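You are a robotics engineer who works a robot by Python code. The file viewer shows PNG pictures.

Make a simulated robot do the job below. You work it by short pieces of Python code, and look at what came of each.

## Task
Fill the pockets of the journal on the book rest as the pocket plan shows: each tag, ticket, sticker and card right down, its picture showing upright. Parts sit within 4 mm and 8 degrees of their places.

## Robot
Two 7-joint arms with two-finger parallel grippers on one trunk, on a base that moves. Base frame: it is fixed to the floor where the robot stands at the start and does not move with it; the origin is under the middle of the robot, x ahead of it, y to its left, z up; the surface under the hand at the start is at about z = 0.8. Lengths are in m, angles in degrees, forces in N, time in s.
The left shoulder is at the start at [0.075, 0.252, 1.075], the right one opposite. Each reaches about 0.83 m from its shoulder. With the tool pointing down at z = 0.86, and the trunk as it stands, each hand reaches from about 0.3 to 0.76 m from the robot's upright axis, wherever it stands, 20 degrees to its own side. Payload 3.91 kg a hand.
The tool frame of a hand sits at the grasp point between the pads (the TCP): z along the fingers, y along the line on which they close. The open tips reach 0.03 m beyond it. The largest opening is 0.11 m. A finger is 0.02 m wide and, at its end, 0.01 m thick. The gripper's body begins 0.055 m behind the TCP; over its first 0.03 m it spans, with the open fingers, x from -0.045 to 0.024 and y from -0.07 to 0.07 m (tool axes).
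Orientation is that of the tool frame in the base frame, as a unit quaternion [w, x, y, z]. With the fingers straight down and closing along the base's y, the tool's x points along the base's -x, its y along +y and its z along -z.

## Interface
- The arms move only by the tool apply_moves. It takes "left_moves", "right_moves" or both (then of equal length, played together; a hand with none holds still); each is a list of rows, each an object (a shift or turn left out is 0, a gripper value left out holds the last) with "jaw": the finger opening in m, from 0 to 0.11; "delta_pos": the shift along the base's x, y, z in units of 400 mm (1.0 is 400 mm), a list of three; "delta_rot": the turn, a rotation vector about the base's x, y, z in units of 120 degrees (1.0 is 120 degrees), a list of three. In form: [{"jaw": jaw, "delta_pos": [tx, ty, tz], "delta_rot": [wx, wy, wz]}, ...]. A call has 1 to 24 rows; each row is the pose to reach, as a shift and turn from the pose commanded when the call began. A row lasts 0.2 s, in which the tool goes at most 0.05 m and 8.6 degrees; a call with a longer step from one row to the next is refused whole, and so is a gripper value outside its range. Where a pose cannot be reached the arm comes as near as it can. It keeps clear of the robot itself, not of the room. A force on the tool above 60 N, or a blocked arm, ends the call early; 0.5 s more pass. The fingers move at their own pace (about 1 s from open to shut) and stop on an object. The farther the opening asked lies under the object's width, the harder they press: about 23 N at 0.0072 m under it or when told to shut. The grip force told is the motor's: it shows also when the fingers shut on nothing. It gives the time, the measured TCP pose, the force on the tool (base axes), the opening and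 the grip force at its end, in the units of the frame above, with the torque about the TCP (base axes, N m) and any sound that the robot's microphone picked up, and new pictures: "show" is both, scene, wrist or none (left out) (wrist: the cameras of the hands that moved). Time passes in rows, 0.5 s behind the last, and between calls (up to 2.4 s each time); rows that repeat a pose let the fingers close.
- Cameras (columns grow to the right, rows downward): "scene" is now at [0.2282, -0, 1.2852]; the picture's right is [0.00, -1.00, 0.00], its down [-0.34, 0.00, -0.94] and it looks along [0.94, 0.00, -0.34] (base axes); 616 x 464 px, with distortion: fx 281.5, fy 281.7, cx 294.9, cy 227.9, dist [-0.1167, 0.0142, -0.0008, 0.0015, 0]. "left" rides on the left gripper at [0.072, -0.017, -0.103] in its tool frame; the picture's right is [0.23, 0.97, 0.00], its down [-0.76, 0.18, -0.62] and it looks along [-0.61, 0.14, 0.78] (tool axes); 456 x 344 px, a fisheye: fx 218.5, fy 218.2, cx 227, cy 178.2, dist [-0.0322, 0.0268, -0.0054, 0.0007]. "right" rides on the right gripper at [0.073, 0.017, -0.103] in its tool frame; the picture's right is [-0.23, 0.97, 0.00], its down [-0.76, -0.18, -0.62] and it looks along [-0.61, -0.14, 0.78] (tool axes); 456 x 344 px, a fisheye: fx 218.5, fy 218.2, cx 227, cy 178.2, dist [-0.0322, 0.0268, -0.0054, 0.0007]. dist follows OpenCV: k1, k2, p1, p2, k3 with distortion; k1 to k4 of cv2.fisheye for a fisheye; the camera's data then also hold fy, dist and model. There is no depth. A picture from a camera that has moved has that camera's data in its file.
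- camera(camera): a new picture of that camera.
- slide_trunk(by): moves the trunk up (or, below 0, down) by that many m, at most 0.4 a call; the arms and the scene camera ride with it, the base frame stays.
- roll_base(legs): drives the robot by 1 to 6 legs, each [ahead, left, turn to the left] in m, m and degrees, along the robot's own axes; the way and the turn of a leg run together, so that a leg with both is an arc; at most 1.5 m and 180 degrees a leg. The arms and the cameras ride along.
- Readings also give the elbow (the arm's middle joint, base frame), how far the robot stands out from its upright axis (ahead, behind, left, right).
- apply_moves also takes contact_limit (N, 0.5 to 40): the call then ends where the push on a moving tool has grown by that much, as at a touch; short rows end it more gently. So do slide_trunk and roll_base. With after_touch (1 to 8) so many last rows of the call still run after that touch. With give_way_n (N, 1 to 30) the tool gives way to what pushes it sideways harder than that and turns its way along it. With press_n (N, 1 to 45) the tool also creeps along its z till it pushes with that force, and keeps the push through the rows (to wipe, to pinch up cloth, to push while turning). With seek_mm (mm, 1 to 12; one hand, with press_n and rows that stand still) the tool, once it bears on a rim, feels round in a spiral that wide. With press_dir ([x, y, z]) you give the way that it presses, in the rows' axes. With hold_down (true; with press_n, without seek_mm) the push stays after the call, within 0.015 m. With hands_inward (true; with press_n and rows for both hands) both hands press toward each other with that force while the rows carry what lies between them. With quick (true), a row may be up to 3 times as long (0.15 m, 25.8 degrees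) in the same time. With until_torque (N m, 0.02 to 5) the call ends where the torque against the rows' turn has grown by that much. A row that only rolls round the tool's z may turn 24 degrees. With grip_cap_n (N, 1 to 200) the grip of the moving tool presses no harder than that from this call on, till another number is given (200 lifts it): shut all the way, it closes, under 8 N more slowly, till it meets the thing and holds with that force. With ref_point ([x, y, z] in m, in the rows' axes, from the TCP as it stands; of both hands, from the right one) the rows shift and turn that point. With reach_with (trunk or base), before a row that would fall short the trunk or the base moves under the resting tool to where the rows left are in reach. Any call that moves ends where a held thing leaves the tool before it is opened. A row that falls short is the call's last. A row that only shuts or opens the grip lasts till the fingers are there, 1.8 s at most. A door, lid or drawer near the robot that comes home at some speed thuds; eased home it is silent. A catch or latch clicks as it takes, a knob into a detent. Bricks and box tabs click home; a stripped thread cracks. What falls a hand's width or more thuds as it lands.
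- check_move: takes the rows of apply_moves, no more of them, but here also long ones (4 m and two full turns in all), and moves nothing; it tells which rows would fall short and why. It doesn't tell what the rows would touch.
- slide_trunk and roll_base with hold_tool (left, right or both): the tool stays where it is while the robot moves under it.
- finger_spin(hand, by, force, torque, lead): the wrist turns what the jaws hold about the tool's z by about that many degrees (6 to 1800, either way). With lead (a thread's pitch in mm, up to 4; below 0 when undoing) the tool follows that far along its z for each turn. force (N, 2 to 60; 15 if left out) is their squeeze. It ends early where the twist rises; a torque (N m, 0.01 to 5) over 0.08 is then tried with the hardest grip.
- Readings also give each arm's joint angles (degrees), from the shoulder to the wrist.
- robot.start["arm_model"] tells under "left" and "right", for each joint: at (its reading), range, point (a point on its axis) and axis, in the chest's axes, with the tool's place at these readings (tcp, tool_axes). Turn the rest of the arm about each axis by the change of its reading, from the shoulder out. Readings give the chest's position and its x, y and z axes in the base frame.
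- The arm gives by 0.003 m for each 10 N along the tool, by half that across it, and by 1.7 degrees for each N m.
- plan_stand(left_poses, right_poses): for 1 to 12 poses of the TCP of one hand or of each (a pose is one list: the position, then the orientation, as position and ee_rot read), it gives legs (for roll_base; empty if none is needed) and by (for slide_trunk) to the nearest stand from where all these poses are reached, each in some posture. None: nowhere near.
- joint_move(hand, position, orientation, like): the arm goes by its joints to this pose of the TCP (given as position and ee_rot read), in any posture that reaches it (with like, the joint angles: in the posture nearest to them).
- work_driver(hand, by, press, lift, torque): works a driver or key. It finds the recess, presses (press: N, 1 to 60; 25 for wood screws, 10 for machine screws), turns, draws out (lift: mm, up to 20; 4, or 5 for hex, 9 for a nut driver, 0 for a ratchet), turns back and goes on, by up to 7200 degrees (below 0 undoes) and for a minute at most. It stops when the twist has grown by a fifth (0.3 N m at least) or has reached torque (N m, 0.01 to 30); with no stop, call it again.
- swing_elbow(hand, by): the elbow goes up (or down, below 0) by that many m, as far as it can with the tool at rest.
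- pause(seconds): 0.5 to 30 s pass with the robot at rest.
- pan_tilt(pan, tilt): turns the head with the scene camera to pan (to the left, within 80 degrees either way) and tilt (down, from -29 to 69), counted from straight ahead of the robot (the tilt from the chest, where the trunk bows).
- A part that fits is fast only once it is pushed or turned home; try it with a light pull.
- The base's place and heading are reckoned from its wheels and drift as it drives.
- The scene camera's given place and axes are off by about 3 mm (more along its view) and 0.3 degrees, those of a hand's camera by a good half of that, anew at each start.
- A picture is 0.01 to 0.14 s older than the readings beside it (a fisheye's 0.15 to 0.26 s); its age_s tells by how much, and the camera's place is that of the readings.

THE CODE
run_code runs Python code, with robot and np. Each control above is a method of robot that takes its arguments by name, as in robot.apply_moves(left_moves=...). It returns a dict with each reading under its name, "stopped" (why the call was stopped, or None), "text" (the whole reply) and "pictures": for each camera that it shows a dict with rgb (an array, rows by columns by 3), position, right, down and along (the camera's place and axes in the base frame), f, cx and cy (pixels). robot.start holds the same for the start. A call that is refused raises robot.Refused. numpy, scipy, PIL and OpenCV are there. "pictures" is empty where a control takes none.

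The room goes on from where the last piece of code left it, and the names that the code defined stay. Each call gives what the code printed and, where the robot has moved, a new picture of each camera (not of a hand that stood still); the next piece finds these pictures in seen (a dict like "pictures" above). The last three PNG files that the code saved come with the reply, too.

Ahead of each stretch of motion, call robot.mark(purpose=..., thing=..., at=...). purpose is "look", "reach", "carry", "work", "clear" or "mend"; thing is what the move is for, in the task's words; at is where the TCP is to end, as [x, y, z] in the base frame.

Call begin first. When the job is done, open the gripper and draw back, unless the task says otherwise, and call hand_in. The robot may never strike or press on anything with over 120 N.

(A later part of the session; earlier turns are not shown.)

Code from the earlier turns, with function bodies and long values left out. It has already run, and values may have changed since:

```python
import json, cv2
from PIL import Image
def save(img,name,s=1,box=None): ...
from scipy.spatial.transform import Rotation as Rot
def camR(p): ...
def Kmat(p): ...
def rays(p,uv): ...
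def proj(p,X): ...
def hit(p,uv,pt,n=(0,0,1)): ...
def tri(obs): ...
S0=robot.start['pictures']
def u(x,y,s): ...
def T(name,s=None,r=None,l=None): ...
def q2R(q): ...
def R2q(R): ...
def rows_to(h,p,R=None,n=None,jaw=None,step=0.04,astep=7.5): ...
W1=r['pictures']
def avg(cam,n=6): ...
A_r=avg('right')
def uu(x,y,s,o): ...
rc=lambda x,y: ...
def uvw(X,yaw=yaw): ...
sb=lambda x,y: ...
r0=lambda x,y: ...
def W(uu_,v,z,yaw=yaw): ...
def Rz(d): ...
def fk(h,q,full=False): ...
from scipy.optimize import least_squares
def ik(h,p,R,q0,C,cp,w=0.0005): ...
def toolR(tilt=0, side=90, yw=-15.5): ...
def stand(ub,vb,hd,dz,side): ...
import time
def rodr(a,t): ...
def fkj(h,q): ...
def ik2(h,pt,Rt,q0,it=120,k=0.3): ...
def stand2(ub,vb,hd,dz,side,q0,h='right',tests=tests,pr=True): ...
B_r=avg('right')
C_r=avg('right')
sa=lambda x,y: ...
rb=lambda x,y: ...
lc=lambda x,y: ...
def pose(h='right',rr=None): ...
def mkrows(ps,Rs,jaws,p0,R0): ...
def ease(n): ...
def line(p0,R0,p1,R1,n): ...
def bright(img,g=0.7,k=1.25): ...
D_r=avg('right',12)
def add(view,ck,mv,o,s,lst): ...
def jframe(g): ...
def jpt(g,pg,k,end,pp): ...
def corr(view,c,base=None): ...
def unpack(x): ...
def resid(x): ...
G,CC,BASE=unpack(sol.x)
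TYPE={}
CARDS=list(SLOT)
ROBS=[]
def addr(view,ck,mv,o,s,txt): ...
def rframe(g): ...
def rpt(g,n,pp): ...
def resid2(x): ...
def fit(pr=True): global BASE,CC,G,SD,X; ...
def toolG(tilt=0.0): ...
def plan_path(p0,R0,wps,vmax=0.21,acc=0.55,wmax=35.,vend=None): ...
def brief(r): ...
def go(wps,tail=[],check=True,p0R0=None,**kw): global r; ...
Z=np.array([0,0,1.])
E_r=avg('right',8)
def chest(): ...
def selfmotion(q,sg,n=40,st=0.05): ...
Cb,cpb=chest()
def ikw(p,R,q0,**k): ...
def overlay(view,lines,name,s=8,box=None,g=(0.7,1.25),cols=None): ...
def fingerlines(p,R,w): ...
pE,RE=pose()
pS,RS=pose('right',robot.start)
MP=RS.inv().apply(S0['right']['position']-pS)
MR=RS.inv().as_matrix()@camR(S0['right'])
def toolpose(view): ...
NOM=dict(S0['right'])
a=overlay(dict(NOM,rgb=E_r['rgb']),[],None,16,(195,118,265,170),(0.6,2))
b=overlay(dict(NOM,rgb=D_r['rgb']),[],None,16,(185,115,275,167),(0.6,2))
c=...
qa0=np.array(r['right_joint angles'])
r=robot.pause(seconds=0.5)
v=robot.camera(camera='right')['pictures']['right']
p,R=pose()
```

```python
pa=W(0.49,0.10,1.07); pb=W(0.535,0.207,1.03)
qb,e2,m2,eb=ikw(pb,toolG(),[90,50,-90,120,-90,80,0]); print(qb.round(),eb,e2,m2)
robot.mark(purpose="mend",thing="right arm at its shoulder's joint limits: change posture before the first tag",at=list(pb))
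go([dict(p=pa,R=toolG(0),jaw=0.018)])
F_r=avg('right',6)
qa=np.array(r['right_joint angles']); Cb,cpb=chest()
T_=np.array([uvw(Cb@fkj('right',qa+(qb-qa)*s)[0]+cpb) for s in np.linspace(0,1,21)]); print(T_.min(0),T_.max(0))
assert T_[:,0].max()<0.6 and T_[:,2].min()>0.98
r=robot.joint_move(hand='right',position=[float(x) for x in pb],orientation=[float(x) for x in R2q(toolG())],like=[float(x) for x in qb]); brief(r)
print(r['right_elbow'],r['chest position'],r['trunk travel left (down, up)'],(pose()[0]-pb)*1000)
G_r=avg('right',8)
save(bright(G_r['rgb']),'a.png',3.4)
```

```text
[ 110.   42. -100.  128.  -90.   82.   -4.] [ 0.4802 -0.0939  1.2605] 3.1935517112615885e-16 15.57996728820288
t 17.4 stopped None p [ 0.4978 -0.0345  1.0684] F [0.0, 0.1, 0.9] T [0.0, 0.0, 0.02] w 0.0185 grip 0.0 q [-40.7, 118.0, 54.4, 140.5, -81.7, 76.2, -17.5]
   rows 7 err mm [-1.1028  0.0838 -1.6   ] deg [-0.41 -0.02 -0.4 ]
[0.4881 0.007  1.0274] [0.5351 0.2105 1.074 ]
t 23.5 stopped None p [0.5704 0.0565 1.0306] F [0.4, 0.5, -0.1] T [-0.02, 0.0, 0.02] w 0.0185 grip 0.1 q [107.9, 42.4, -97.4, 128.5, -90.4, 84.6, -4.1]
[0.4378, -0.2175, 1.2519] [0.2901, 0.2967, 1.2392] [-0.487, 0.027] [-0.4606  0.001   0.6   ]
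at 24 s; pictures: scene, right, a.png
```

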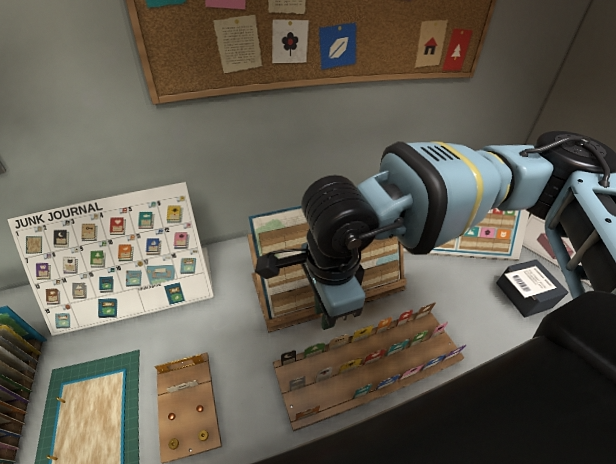

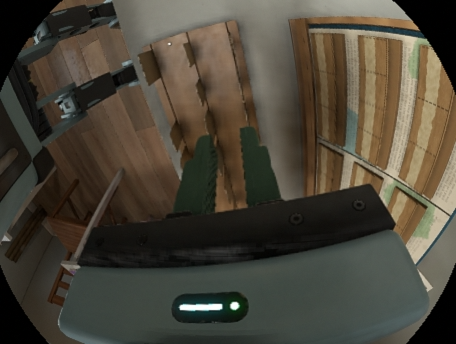

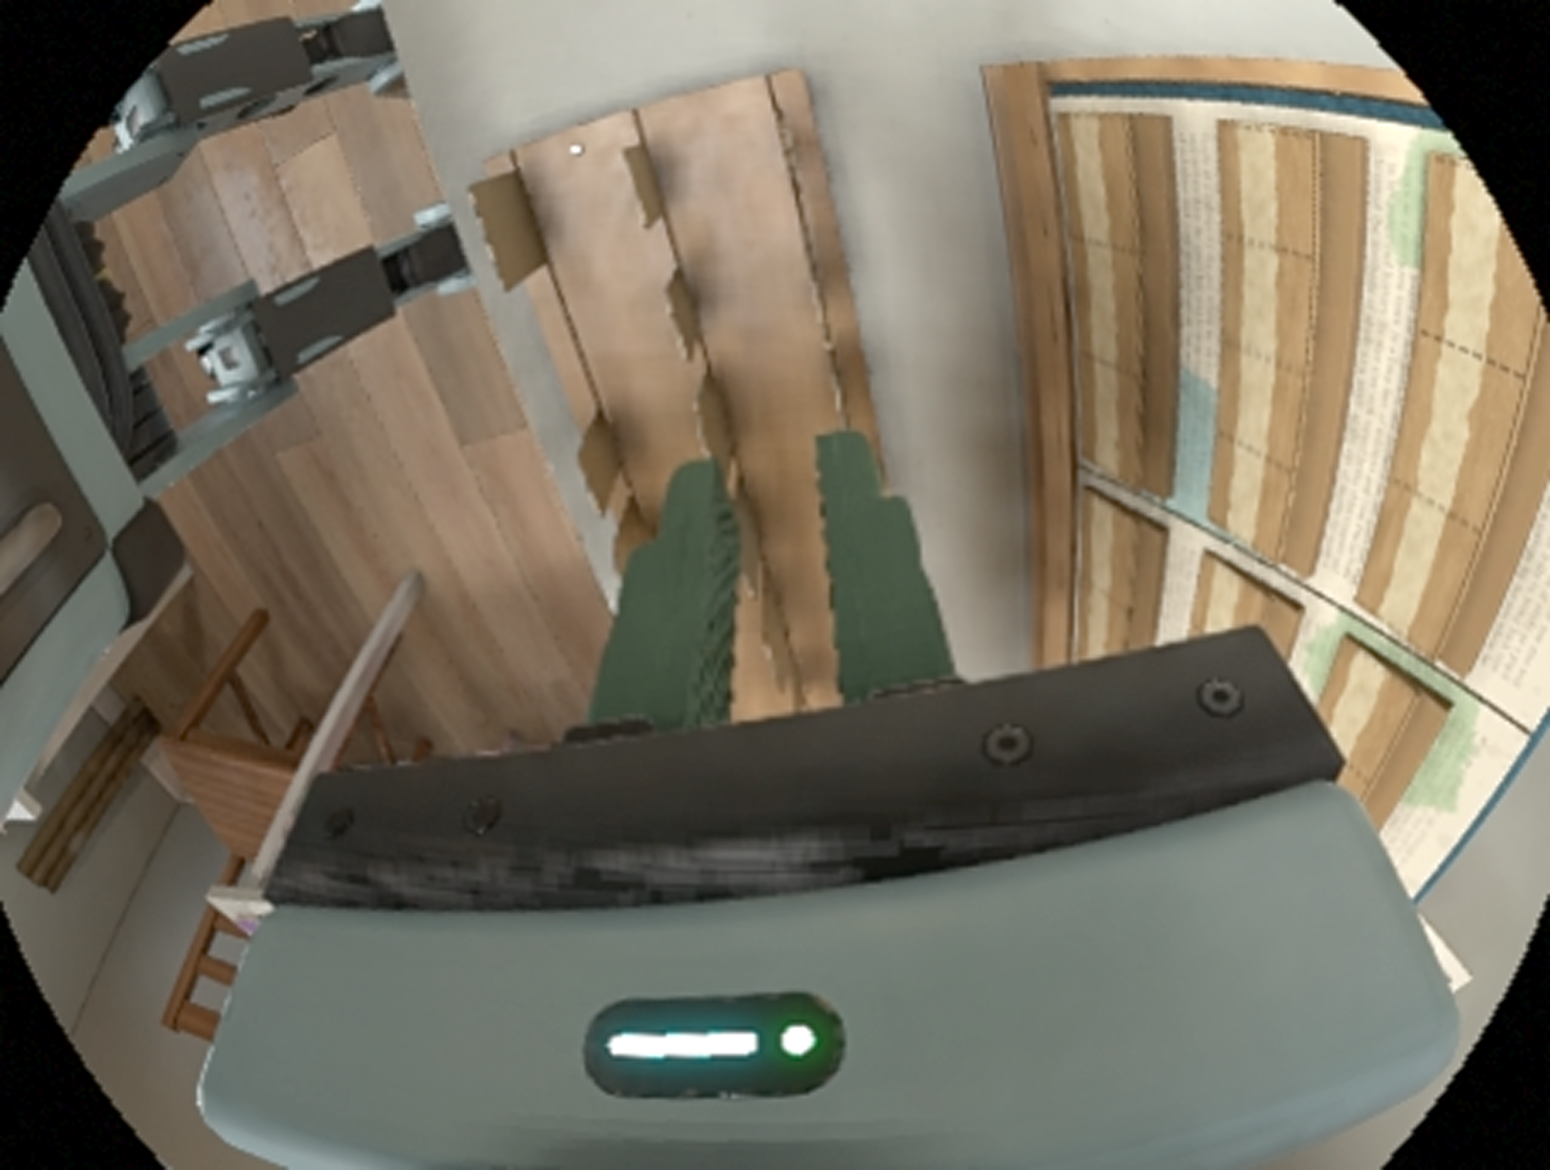

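```python
from scipy.ndimage import map_coordinates, gaussian_filter, gaussian_filter1d
MP=np.array([0.073,0.017,-0.103])
al=np.array([-0.6072,-0.1411,0.7819]); rt=np.array([-0.2275,0.9738,-0.0008]); MR=Rot.from_matrix(np.array([rt,np.cross(al,rt),al]).T).as_matrix()
NOM['position']=MP; NOM['right'],NOM['down'],NOM['along']=MR.T
FOBS=[(0.0185,-1,1,uu(255,260,16,(195,118))),(0.0185,1,1,uu(718,165,16,(195,118))),(0.0304,-1,1,uu(285,345,16,(185,115))),(0.0304,1,1,uu(1022,185,16,(185,115))),
 (0.1099,-1,1,uu(352,145,16,(130,140))),(0.1099,1,1,uu(160,148,16,(295,108))),(0.1099,-1,-1,uu(502,440,16,(130,140))),(0.1099,1,-1,uu(182,530,16,(295,108))),(0.0304,-1,-1,uu(398,690,16,(185,115)))]
g0=dict(G); g0.update(pw=0.176,ptop=0.232,st=0.0015,Bu=0.069,xt=0.009,fd=0.0005,hch=0.008)
LUM=np.array([.3,.5,.2]); BLU=np.array([0,.2,.8]); RED=np.array([1.,0,0]); WOOD=np.array([-1.,0,1.])
def segments(g,cam,inrack,inpock=()):
    """(A,B,kind,channel,ref): ref is a point on the bright side for steps"""
    S=[]; O,ev,es,en=jframe(g); Lb=g['b']-g['a']; vc=(cam-O)@ev
    J=lambda v,s,h:O+ev*v+es*s+en*h
    for k in range(3):
        s0=k*g['pitch']; n=4 if k==1 else 3
        for pg in(1,-1):
            va,vb=pg*g['a'],pg*g['b']
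            S.append((J(va,s0+g['sTp'],0),J(vb,s0+g['sTp'],0),'step',BLU,es,('Tp',pg,k)))
            if k>0: S.append((J(va,s0+g['sBf'],g['hBf']),J(vb,s0+g['sBf'],g['hBf']),'step',BLU,-es,('Bf',pg,k)))
            S.append((J(va,s0+g['sFt'],g['hFt']),J(vb,s0+g['sFt'],g['hFt']),'line',LUM,es,('Ft',pg,k)))
            for m in range(n+1):
                v=pg*(g['a']+g['st']+(Lb-2*g['st'])*m/n)
                if 0<m<n: S.append((J(v,s0+g['sBf'],g['hBf']),J(v,s0+g['sFt'],g['hFt']),'line',LUM,ev,('div',pg,k)))
            for v,out in((va,-pg),(vb,pg)):
                if (vc-v)*out>0: S.append((J(v,s0,0),J(v,s0+g['sTp'],0),'step',BLU,ev*out,('end',pg,k)))
                else: S.append((J(v,s0+g['sBf'],g['hBf']),J(v,s0+g['sFt'],g['hFt']),'step',BLU,ev*out,('endf',pg,k)))
    for pg in(1,-1):
        S.append((J(pg*g['pw'],0.005,0),J(pg*g['pw'],g['ptop'],0),'step',RED,-ev*pg,('side',pg,0)))
        S.append((J(pg*0.003,g['ptop'],0),J(pg*g['pw'],g['ptop'],0),'step',RED,-es,('top',pg,0)))
    O,a,ev=rframe(g); Q=lambda u_,v,z=0:O+a*u_+ev*v+Z*z
    for j in range(3): S.append((Q((1-j)*g['rp'],-g['Fv']),Q((1-j)*g['rp'],g['Fv']),'line',LUM,a,('slot',j,0)))
    S.append((Q(g['Fu'],g['Fv']),Q(-g['Fu'],g['Fv']),'step',WOOD,ev,('rend',1,0)))
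    S.append((Q(g['Fu'],-g['Fv']),Q(-g['Fu'],-g['Fv']),'step',WOOD,-ev,('rend',-1,0)))
    return S
def gripmask(view):
    im=view['rgb'].astype(float); m=np.zeros(im.shape[:2],np.uint8)
    cv2.fillPoly(m,[np.array([(50,344),(55,310),(76,260),(92,224),(160,212),(260,197),(373,180),(398,222),(420,270),(440,320),(440,344)])],1)
    gr=((im[...,1]>im[...,0]*1.12)&(im[...,1]>im[...,2]*1.05)&(im.sum(-1)<260)).astype(np.uint8)
    gr=cv2.morphologyEx(gr,cv2.MORPH_OPEN,np.ones((3,3),np.uint8)); m|=gr
    yy,xx=np.mgrid[:344,:456]; m|=(np.hypot(xx-227.5,yy-171.5)>226).astype(np.uint8)
    m[:1]=1;m[:,:1]=1;m[:,-1:]=1
    return m
def cardquad(g,n,pad=0.0):
    O,a,ev=rframe(g); c=rpt(g,n,'BC'); w=g['w_'+TYPE[n]]/2+pad; h=0.056+pad
    return np.array([c+ev*w,c-ev*w,c-ev*w+Z*h,c+ev*w+Z*h])
def dense(Q,n=8): return np.concatenate([np.linspace(Q[i],Q[(i+1)%len(Q)],n) for i in range(len(Q))])
def measure(view,cv_,g,inrack,quads=(),rng_=2.5):
    m=gripmask(view)
    for Q in [cardquad(g,n) for n in inrack]+list(quads): cv2.fillPoly(m,[np.round(proj(cv_,dense(Q))).astype(np.int32)],1)
    m=cv2.dilate(m,np.ones((7,7),np.uint8)); im=view['rgb'].astype(float); out=[]
    S=segments(g,cv_['position'],inrack); off=np.arange(-5,5.01,0.1)
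    for i,(A,B,kind,ch,ref,tag) in enumerate(S):
        I=im@ch; pp=proj(cv_,np.linspace(A,B,30)); cl=np.r_[0,np.cumsum(np.linalg.norm(np.diff(pp,axis=0),axis=1))]
        if cl[-1]<12: continue
        for t in np.interp(np.arange(5,cl[-1]-4,6),cl,np.linspace(0,1,30)):
            P=A+(B-A)*t; p,p2,p3=proj(cv_,[P,P+(B-A)*0.01,P+ref*0.001])
            if not(2<p[0]<453 and 2<p[1]<341) or m[int(round(p[1])),int(round(p[0]))]: continue
            tg=(p2-p)/np.linalg.norm(p2-p); nr=np.array([-tg[1],tg[0]]); sc_=nr@(p3-p); nr*=np.sign(sc_)
            if abs(sc_)<0.3: continue
            gp=p[None,None]+off[:,None,None]*nr+np.arange(-3,3.1,1)[None,:,None]*tg
            pr=map_coordinates(I,[gp[...,1],gp[...,0]],order=1,mode='nearest').mean(1)
            rs=gaussian_filter1d(pr,6,order=1)*10 if kind=='step' else gaussian_filter1d(pr,7,order=2)*100
            ok=np.where(np.abs(off)<=rng_)[0]; b=ok[np.argmax(rs[ok])]
            if b in(ok[0],ok[-1]) or rs[b]<(6 if kind=='step' else 4): continue
            out.append((i,t,*(p+nr*off[b]),*nr))
    return np.array(out).reshape(-1,6)
def devcam(cv_,d):
    # d: deviation of the hand's pose: shift of the TCP (base axes) and turn about the TCP
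    p=dict(cv_); Rm=camR(cv_); tcp=cv_['position']-Rm@MR.T@MP; D=Rot.from_rotvec(d[3:]).as_matrix()
    p['position']=tcp+d[:3]+D@(cv_['position']-tcp); p['right'],p['down'],p['along']=(D@Rm).T; return p
def edge_res(ms,cv_,S):
    A=np.array([s[0] for s in S]); B=np.array([s[1] for s in S]); i=ms[:,0].astype(int)
    P=A[i]+(B[i]-A[i])*ms[:,1:2]; return ((proj(cv_,P)-ms[:,2:4])*ms[:,4:6]).sum(1)
VIEWS=[dict(v=v,inrack=list(CARDS),d=np.zeros(6),quads=[],name=n) for n,v in(('C',C_r),('D',D_r),('E',E_r),('F',F_r),('G',G_r))]
gn=['u0','v0','z0','yaw','lean','a','b','pitch','sTp','sFt','hFt','sBf','hBf','pw','ptop','ru','rv','rz','ryaw','rp','Fv','xt','fd','st']
gsig={'sBf':0.0005,'xt':0.001,'fd':0.001,'st':0.002}
gpri=dict(g0,sBf=-0.0003)
MC=CC['r'].copy(); GG=dict(g0)
def bundle(it=3,views=None):
    global GG,MC
    views=views or VIEWS
    for k in range(it):
        for V in views: V['ms']=measure(V['v'],devcam(corr(V['v'],MC),V['d']),GG,V['inrack'],V['quads'],2.5 if k==0 else 1.5); V['cam0']=V['v']['position']
        def f(x):
            g=dict(GG); g.update(zip(gn,x[:len(gn)])); mc=x[len(gn):len(gn)+6]; e=[]
            for m_,V in enumerate(views):
                d=x[len(gn)+6+6*m_:][:6]
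                e.append(edge_res(V['ms'],devcam(corr(V['v'],mc),d),segments(g,V['cam0'],V['inrack']))/0.4); e.append(np.r_[d[:3]/0.0007,d[3:]/0.0012])
            nc=corr(NOM,mc)
            for w,sg,sx,uv in FOBS: e.append((proj(nc,[sx*g['xt'],sg*(w/2+g['fd']),0.03])[0]-uv)/0.35)
            e.append(np.r_[mc[:3]/.002,mc[3:]/.003]); e.append([(g[n]-gpri[n])/s for n,s in gsig.items()])
            return np.concatenate(e)
        x=np.r_[[GG[n] for n in gn],MC,np.concatenate([V['d'] for V in views])]
        s=least_squares(f,x,x_scale='jac',loss='cauchy',f_scale=2.0,max_nfev=12); x=s.x
        GG.update(zip(gn,x[:len(gn)])); MC=x[len(gn):len(gn)+6]
        for m_,V in enumerate(views): V['d']=x[len(gn)+6+6*m_:][:6]
    sd=np.sqrt(np.diag(np.linalg.pinv(s.jac.T@s.jac)))
    print('; '.join('%s %.4f(%.4f)'%(n,GG[n],s_) for n,s_ in zip(gn,sd))); print('mount',MC*1000,sd[len(gn):len(gn)+6]*1000)
    for V in views:
        e=edge_res(V['ms'],devcam(corr(V['v'],MC),V['d']),segments(GG,V['cam0'],V['inrack'])); print(V['name'],len(e),'med',np.median(np.abs(e)).round(2),'d',(V['d']*1000).round(1))
    nc=corr(NOM,MC); print('fingers',np.array([proj(nc,[sx*GG['xt'],sg*(w/2+GG['fd']),0.03])[0]-uv for w,sg,sx,uv in FOBS]).round(1).tolist())
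def showfit(V,name,s=3.4,box=None,extra=[]):
    cv_=devcam(corr(V['v'],MC),V['d']); S=segments(GG,V['v']['position'],V['inrack'])
    im=overlay(cv_,[[x[0],x[1]] for x in S]+extra,None,s,box); o=np.array(box[:2]) if box else np.zeros(2)
    for m_ in V['ms']: cv2.circle(im,tuple(int(round(c)) for c in (m_[2:4]-o+.5)*s-.5),2,(0,0,255),-1)
    Image.fromarray(im).save(name)
t0=time.time(); bundle(); print(time.time()-t0)
showfit(VIEWS[1],'a.png'); showfit(VIEWS[4],'b.png')
```

```text
u0 0.6622(0.0006); v0 0.0949(0.0006); z0 0.8341(0.0015); yaw -15.9695(0.1401); lean 27.9247(0.1184); a 0.0078(0.0001); b 0.1687(0.0005); pitch 0.0744(0.0003); sTp 0.0545(0.0005); sFt 0.0386(0.0005); hFt 0.0067(0.0002); sBf -0.0003(0.0005); hBf 0.0026(0.0001); pw 0.1745(0.0006); ptop 0.1825(0.0008); ru 0.4967(0.0007); rv 0.0968(0.0007); rz 0.8178(0.0016); ryaw -16.1420(0.1629); rp 0.0550(0.0003); Fv 0.2003(0.0007); xt 0.0093(0.0002); fd 0.0009(0.0001); st 0.0019(0.0002)
mount [-0.5881  0.1736 -0.6089 -3.4033 -0.6496 -1.7427] [0.313  0.2354 0.5946 1.0935 1.9515 1.959 ]
C 180 med 0.11 d [-0.   0.2  0.6 -0.   0.   1.9]
D 247 med 0.2 d [-0.6  0.5 -0.5  0.3 -0.1 -0.4]
E 170 med 0.16 d [ 1.3 -0.1  1.8 -0.6  0.3 -0.4]
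F 205 med 0.11 d [ 0.1 -1.  -0.1 -1.5 -0.4 -1.1]
G 233 med 0.12 d [-0.2  0.1 -1.   1.4  0.6  0.5]
fingers [[0.0, 0.2], [0.1, 0.1], [-0.1, -0.3], [-0.3, 0.2], [0.0, -0.4], [0.2, -0.0], [0.1, 0.9], [-0.0, -0.7], [0.0, 0.0]]
9.331948518753052
at 24 s; pictures: a.png, b.png
```

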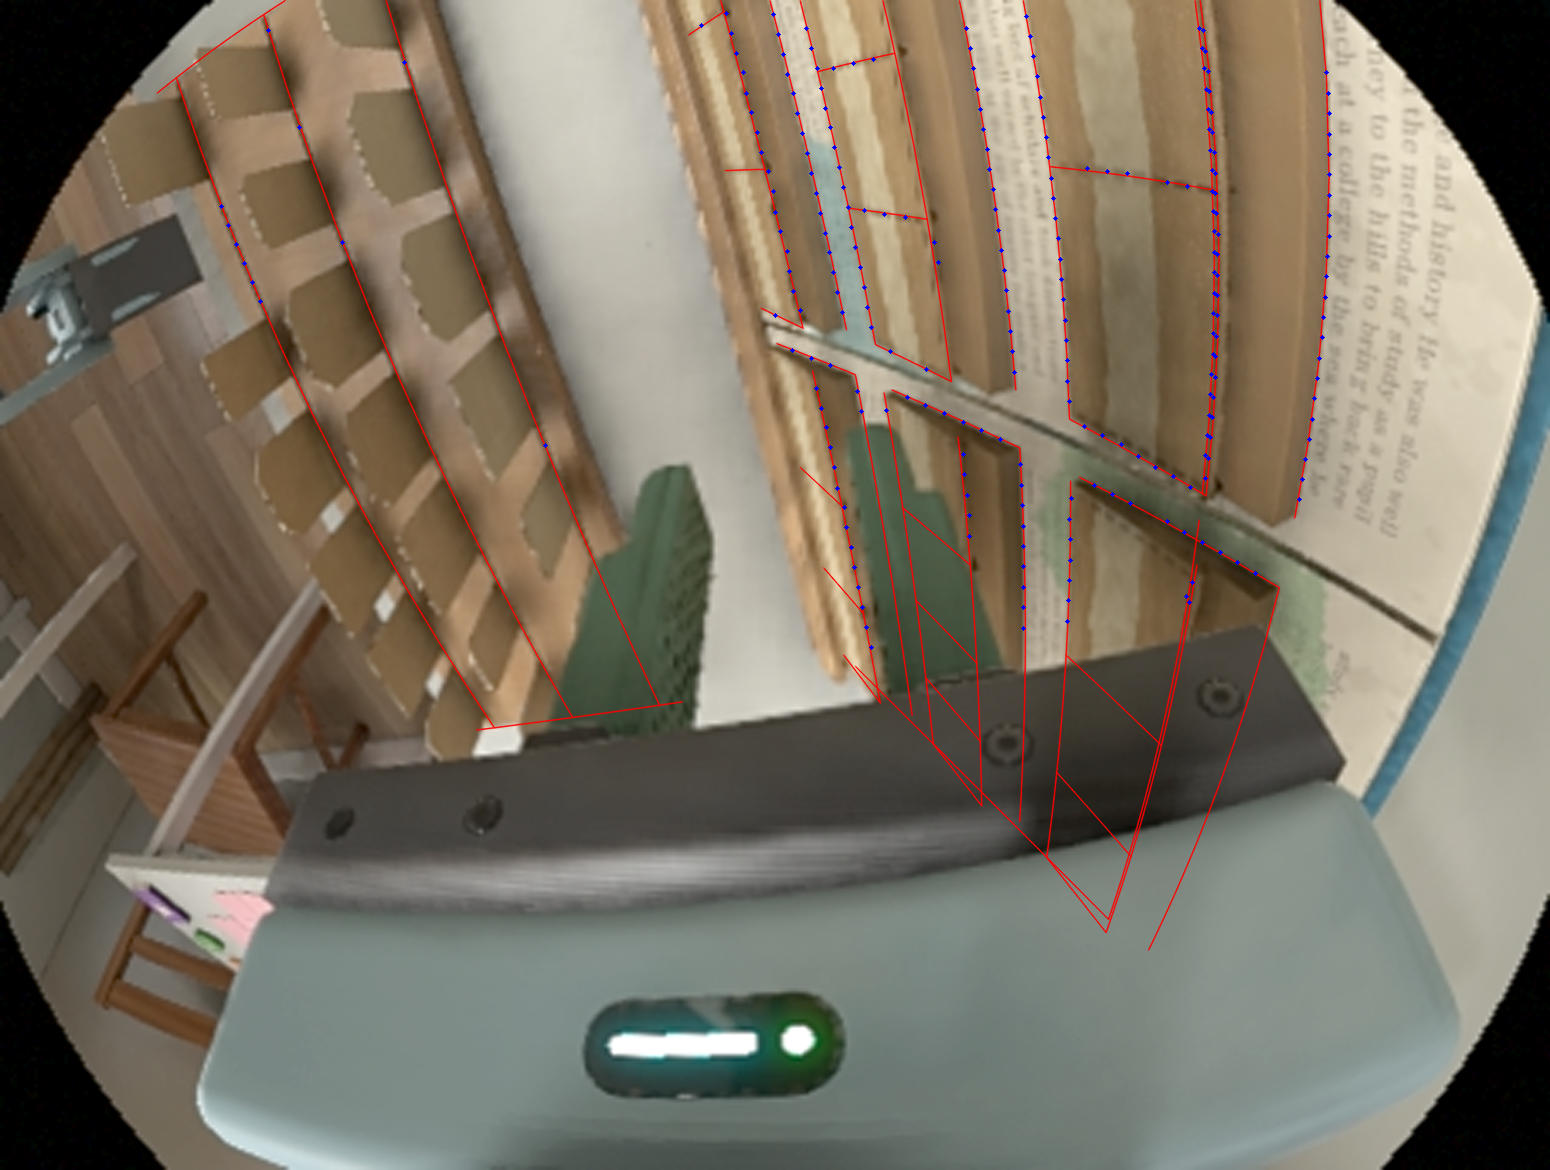

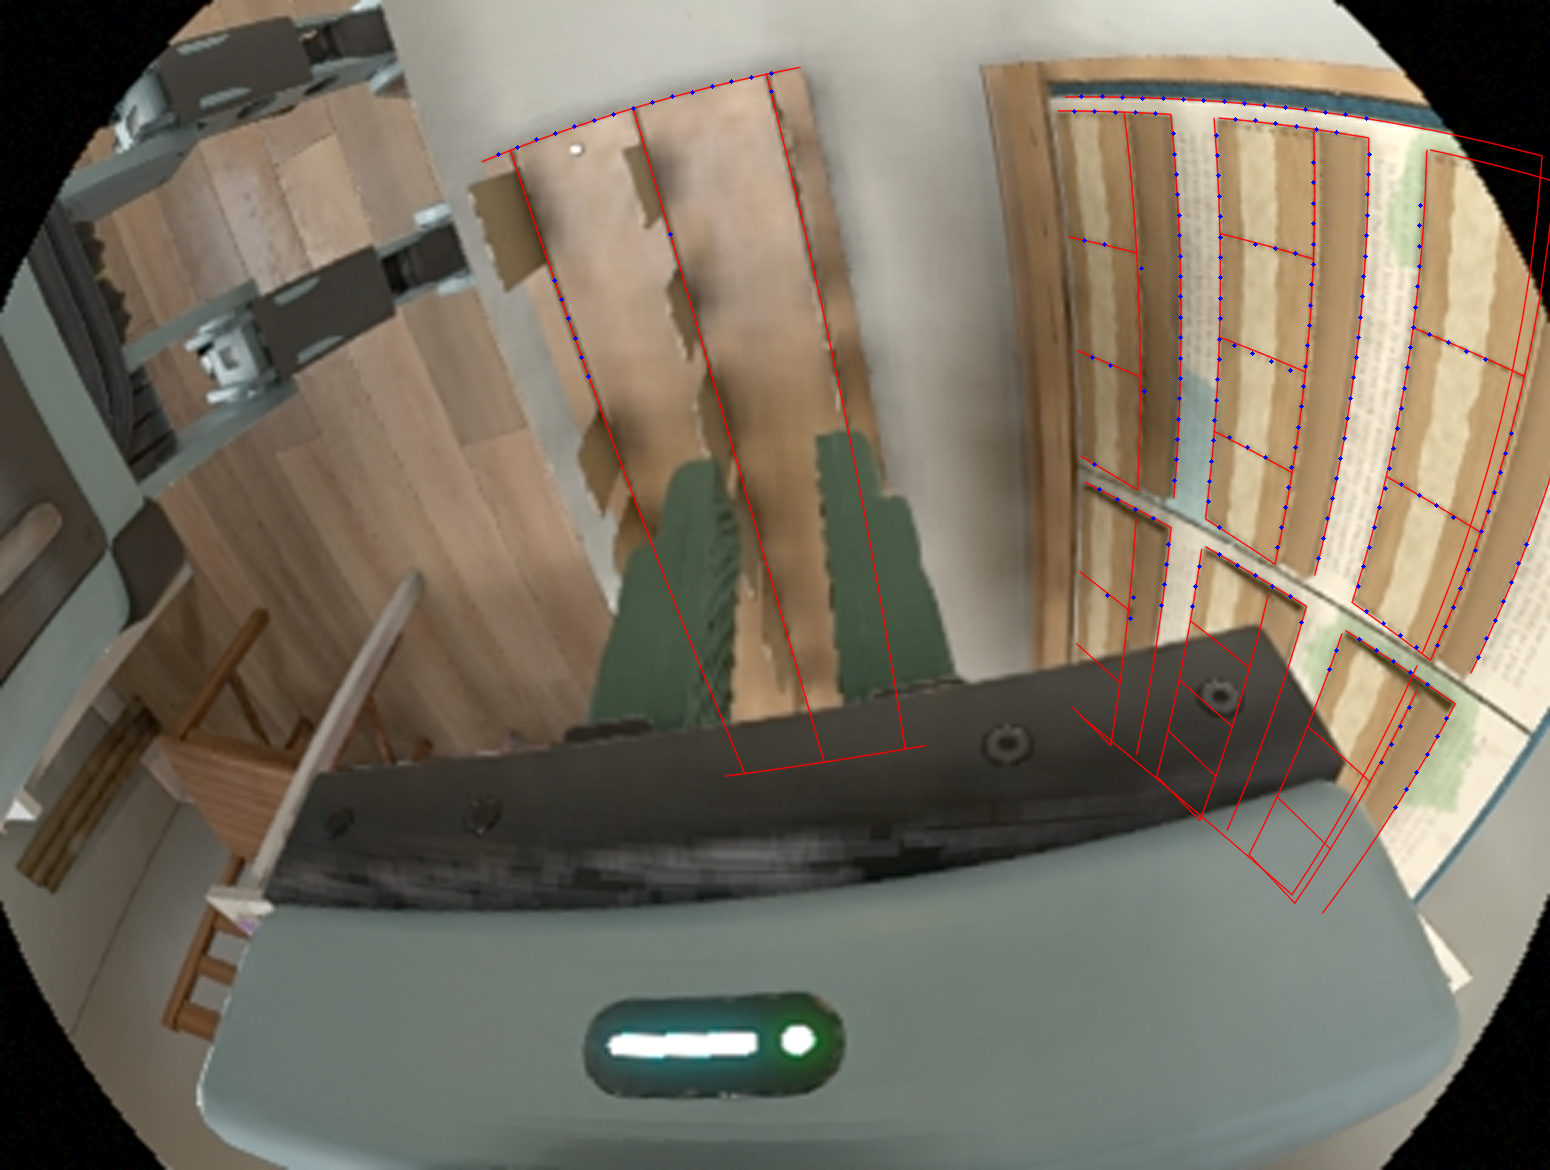

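```python
def vcam(V): return devcam(corr(V['v'],MC),V['d'])
O,ev,es,en=jframe(GG)
def svh(X): 
    O,ev,es,en=jframe(GG); X=np.asarray(X)-O; return np.stack([X@es,X@ev,X@en],-1)
print(svh(hit(vcam(VIEWS[1]),[u(1437,640,3.4),u(1490,470,3.4)],O,en)))
GG['ptop']=float(svh(hit(vcam(VIEWS[1]),[u(1490,470,3.4)],O,en))[0,0])
RD={'C':[0.5858,-0.103,1.2687],'D':[0.6673,-0.0787,1.0004],'E':[0.589,0.0481,0.9237],'F':[0.4978,-0.0345,1.0684],'G':[0.5704,0.0565,1.0306]}
bundle(2)
for V in VIEWS:
    pc,_=toolpose(V['v']); print(V['name'],'cam-derived - reading',((pc-RD[V['name']])*1000).round(1),'fit - reading',((pc+V['d'][:3]-RD[V['name']])*1000).round(1))
def warp(cv_,O,ax,ay,xr,yr,ppm=20000,grid=0.005,g=(0.7,1.4)):
    xs=np.arange(xr[0],xr[1],1/ppm); ys=np.arange(yr[1],yr[0],-1/ppm); Xg,Yg=np.meshgrid(xs,ys)
    q=proj(cv_,O+Xg[...,None]*ax+Yg[...,None]*ay).reshape(*Xg.shape,2).astype(np.float32)
    im=cv2.remap(bright(cv_['rgb'],*g),q[...,0],q[...,1],cv2.INTER_CUBIC).copy()
    if grid:
        for x in np.arange(np.ceil(xr[0]/grid),xr[1]/grid)*grid:
            c=int(round((x-xr[0])*ppm))
            for y in np.arange(np.ceil(yr[0]/grid),yr[1]/grid)*grid:
                cv2.circle(im,(c,int(round((yr[1]-y)*ppm))),2,(255,0,0) if abs(x)>1e-6 and abs(y)>1e-6 else (0,0,255),-1)
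            cv2.putText(im,'%d'%round(x*1000),(c-8,12),0,0.4,(0,0,255))
        for y in np.arange(np.ceil(yr[0]/grid),yr[1]/grid)*grid: cv2.putText(im,'%d'%round(y*1000),(0,int((yr[1]-y)*ppm)+4),0,0.4,(0,0,255))
    return im
O,ev,es,en=jframe(GG); cD=vcam(VIEWS[1]); cG=vcam(VIEWS[4])
ims=[warp(cD,O+ev*sg*GG['a']+es*k*GG['pitch'],es,en,(-0.006,0.062),(-0.004,0.013),22000) for sg,k in((-1,2),(1,2),(-1,1),(1,1))]
Image.fromarray(np.vstack(ims)).save('a.png')
```

```text
[[ 0.2362  0.0009 -0.    ]
 [ 0.2349  0.0321  0.    ]]
u0 0.6621(0.0006); v0 0.0945(0.0006); z0 0.8338(0.0014); yaw -15.9268(0.1438); lean 28.2291(0.1160); a 0.0077(0.0001); b 0.1692(0.0005); pitch 0.0744(0.0002); sTp 0.0545(0.0005); sFt 0.0386(0.0005); hFt 0.0062(0.0001); sBf -0.0003(0.0005); hBf 0.0026(0.0001); pw 0.1750(0.0005); ptop 0.2371(0.0009); ru 0.4964(0.0007); rv 0.0963(0.0007); rz 0.8169(0.0015); ryaw -16.1236(0.1605); rp 0.0553(0.0003); Fv 0.2009(0.0007); xt 0.0093(0.0002); fd 0.0009(0.0001); st 0.0019(0.0002)
mount [-0.5168 -0.0277 -0.738  -4.7927 -0.9752 -2.4733] [0.3122 0.2311 0.5972 1.0716 1.9529 2.0364]
C 197 med 0.17 d [-0.2  0.1  0.2 -0.  -0.2  1.8]
D 255 med 0.16 d [-0.3  0.3 -0.6 -0.2 -0.5  0.8]
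E 172 med 0.19 d [ 1.3 -0.1  1.6 -0.2  0.2 -1. ]
F 217 med 0.16 d [-0.1 -1.   0.3 -1.1 -0.4 -1.4]
G 250 med 0.15 d [-0.1  0.3 -0.9  1.7  1.6  0. ]
fingers [[-0.0, 0.2], [0.1, 0.1], [-0.2, -0.3], [-0.2, 0.2], [0.1, -0.5], [0.2, 0.0], [0.1, 0.8], [-0.0, -0.6], [0.0, 0.0]]
C cam-derived - reading [ 1.  -0.5  2.3] fit - reading [ 0.7 -0.3  2.5]
D cam-derived - reading [ 1.4 -1.8  1.7] fit - reading [ 1.1 -1.5  1.1]
E cam-derived - reading [ 0.5 -0.7 -1.2] fit - reading [ 1.8 -0.7  0.4]
F cam-derived - reading [ 0.6  1.3 -0. ] fit - reading [0.5 0.2 0.2]
G cam-derived - reading [ 1.8 -0.2  0.7] fit - reading [ 1.8  0.1 -0.1]
at 24 s; pictures: a.png
```

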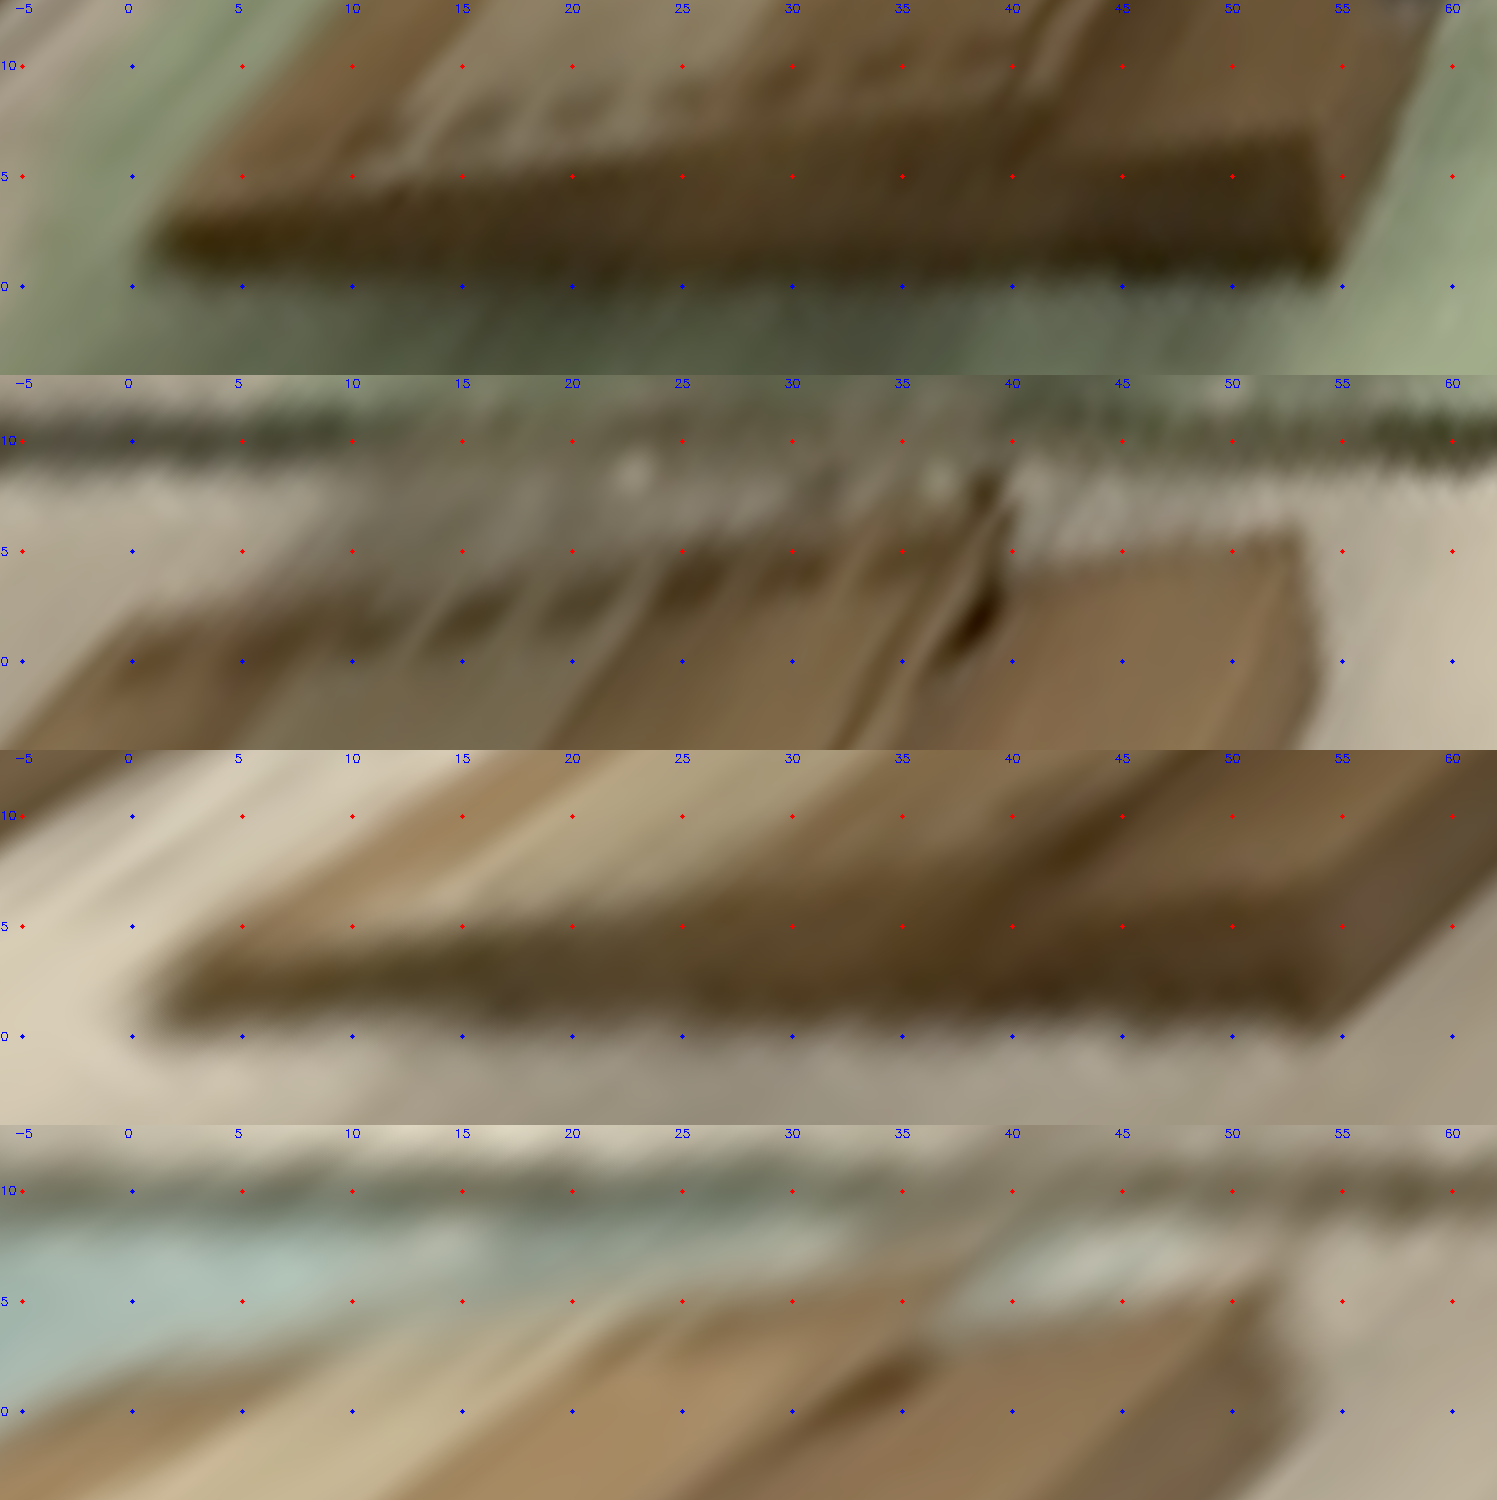

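```python
def from_reading(view,p):
    v=dict(view); Rm=camR(view); v['position']=np.array(p)+Rm@MR.T@MP; return v
for V in VIEWS: V['v']=from_reading(V['v'],RD[V['name']]); V['d']=np.zeros(6)
_seg0=segments
def segments(g,cam,inrack): return [s for s in _seg0(g,cam,inrack) if s[5][0]!='Ft']
GG['sFt']=0.036; GG['hFt']=0.0071; gn.remove('sFt')
bundle(3)
def rackfit():
    cams={id(D_r):vcam(VIEWS[1]),id(E_r):vcam(VIEWS[2])}; ob=[o for o in ROBS if id(o[0]) in cams and o[3]!='rack']
    nn=['cpch','w_tag','w_card','w_ticket','w_sticker','h_card','h_ticket']
    def f(x):
        g=dict(GG); g.update(zip(nn,x)); g.update({'dv_'+n:0 for n in CARDS}); g['rv']+=x[-1]
        return np.concatenate([proj(cams[id(o[0])],rpt(g,o[3],o[4]))[0]-o[5] for o in ob])
    s=least_squares(f,[GG[n] for n in nn]+[0],x_scale='jac',loss='soft_l1',f_scale=0.5); print(dict(zip(nn+['off'],s.x.round(4))),np.median(np.abs(s.fun)))
    GG.update(zip(nn,s.x)); GG.update({'dv_'+n:s.x[-1] for n in CARDS})
rackfit()
G=GG
def cardbase(n): return rpt(GG,n,'BC')
print(cardbase('tree'))
robot.mark(purpose="reach",thing="tree tag",at=list(cardbase('tree')+Z*0.073))
go([dict(p=cardbase('tree')+Z*(0.055+0.04),R=toolG(0),jaw=0.018)])
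def snap(name,inrack,quads=[],n=6):
    v=from_reading(avg('right',n),pose()[0]); V=dict(v=v,inrack=list(inrack),d=np.zeros(6),quads=list(quads),name=name,p=pose()[0],R=pose()[1],w=r['right_width']); return V
def register(V,pr=True):
    c0=corr(V['v'],MC); S=segments(GG,V['v']['position'],V['inrack']); V['cam0']=V['v']['position']
    for rg_ in(3.5,2.0,1.3):
        V['ms']=measure(V['v'],devcam(c0,V['d']),GG,V['inrack'],V['quads'],rg_)
        s=least_squares(lambda d:np.r_[edge_res(V['ms'],devcam(c0,d),S)/0.4,d[:3]/0.001,d[3:]/0.0012],V['d'],x_scale='jac',loss='cauchy',f_scale=2.); V['d']=s.x
    sd=np.sqrt(np.diag(np.linalg.inv(s.jac.T@s.jac))); O_,a,ev=rframe(GG); d=V['d']
    if pr: print('  reg',V['name'],len(V['ms']),'med',(np.median(np.abs(s.fun[:-6]))*.4).round(2),'d uvz',(np.array([d[:3]@a,d[:3]@ev,d[2]])*1000).round(1),'rot',(d[3:]*1000).round(1),'sd',(sd[:3]*1000).round(1))
    return V['p']+d[:3]
INRACK=list(CARDS)
V=snap('tree_h',INRACK); pt=register(V); VIEWS.append(V)
O_,a_,ev_=rframe(GG); print('tcp - card base',((pt-cardbase('tree'))@np.array([a_,ev_,Z]).T*1000).round(1))
def cq(n): q=cardquad(GG,n); return np.r_[q,q[:1]]
showfit(V,'a.png',7,(110,10,320,215),[cq(n) for n in INRACK])
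save(bright(V['v']['rgb'],0.6,1.6),'b.png',12,(170,60,280,180))
```

```text
u0 0.6604(0.0006); v0 0.0956(0.0006); z0 0.8342(0.0012); yaw -15.9323(0.1415); lean 28.2398(0.1145); a 0.0079(0.0001); b 0.1680(0.0005); pitch 0.0741(0.0002); sTp 0.0543(0.0005); hFt 0.0078(0.0003); sBf -0.0003(0.0005); hBf 0.0026(0.0001); pw 0.1739(0.0005); ptop 0.2360(0.0008); ru 0.4955(0.0006); rv 0.0971(0.0007); rz 0.8171(0.0013); ryaw -15.9820(0.1584); rp 0.0550(0.0002); Fv 0.1997(0.0006); xt 0.0093(0.0002); fd 0.0008(0.0001); st 0.0019(0.0002)
mount [-0.7386  0.2074 -0.4295 -3.0802  0.5771 -3.089 ] [0.3091 0.233  0.5963 1.0882 1.9554 2.0048]
C 167 med 0.1 d [ 0.4  0.3  0.5  0.1 -0.3  0.9]
D 175 med 0.1 d [-0.3 -0.7  0.4  0.2 -0.1 -0.1]
E 139 med 0.11 d [ 0.1 -0.4  0.4 -0.9 -0.4 -0.4]
F 171 med 0.1 d [-0.6  0.5 -0.6 -0.4 -0.1 -0.8]
G 195 med 0.1 d [ 0.3  0.2 -0.8  1.1  1.5  0.8]
fingers [[0.1, 0.2], [0.1, 0.1], [-0.1, -0.3], [-0.3, 0.2], [-0.0, -0.5], [0.2, 0.1], [-0.0, 0.8], [-0.0, -0.6], [0.0, -0.0]]
{'cpch': np.float64(0.056), 'w_tag': np.float64(0.0453), 'w_card': np.float64(0.044), 'w_ticket': np.float64(0.0315), 'w_sticker': np.float64(0.0315), 'h_card': np.float64(0.0543), 'h_ticket': np.float64(0.0506), 'off': np.float64(-0.0007)} 0.2478437315464106
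[0.5869 0.053  0.8171]
t 24.9 stopped None p [0.5861 0.0536 0.9085] F [-0.1, 0.5, -0.1] T [0.0, 0.01, 0.0] w 0.0185 grip 0.1 q [95.4, 39.1, -106.1, 119.8, -106.5, 75.1, -6.3]
   rows 5 err mm [-0.8408  0.5534 -3.5744] deg [ 0.   -0.   -0.12]
  reg tree_h 133 med 0.21 d uvz [ 0.  -0.6  3.2] rot [0.2 3.1 0.2] sd [0.2 0.1 0.1]
tcp - card base [-0.9 -0.3 94.6]
at 25 s; pictures: scene, right, a.png, b.png
```

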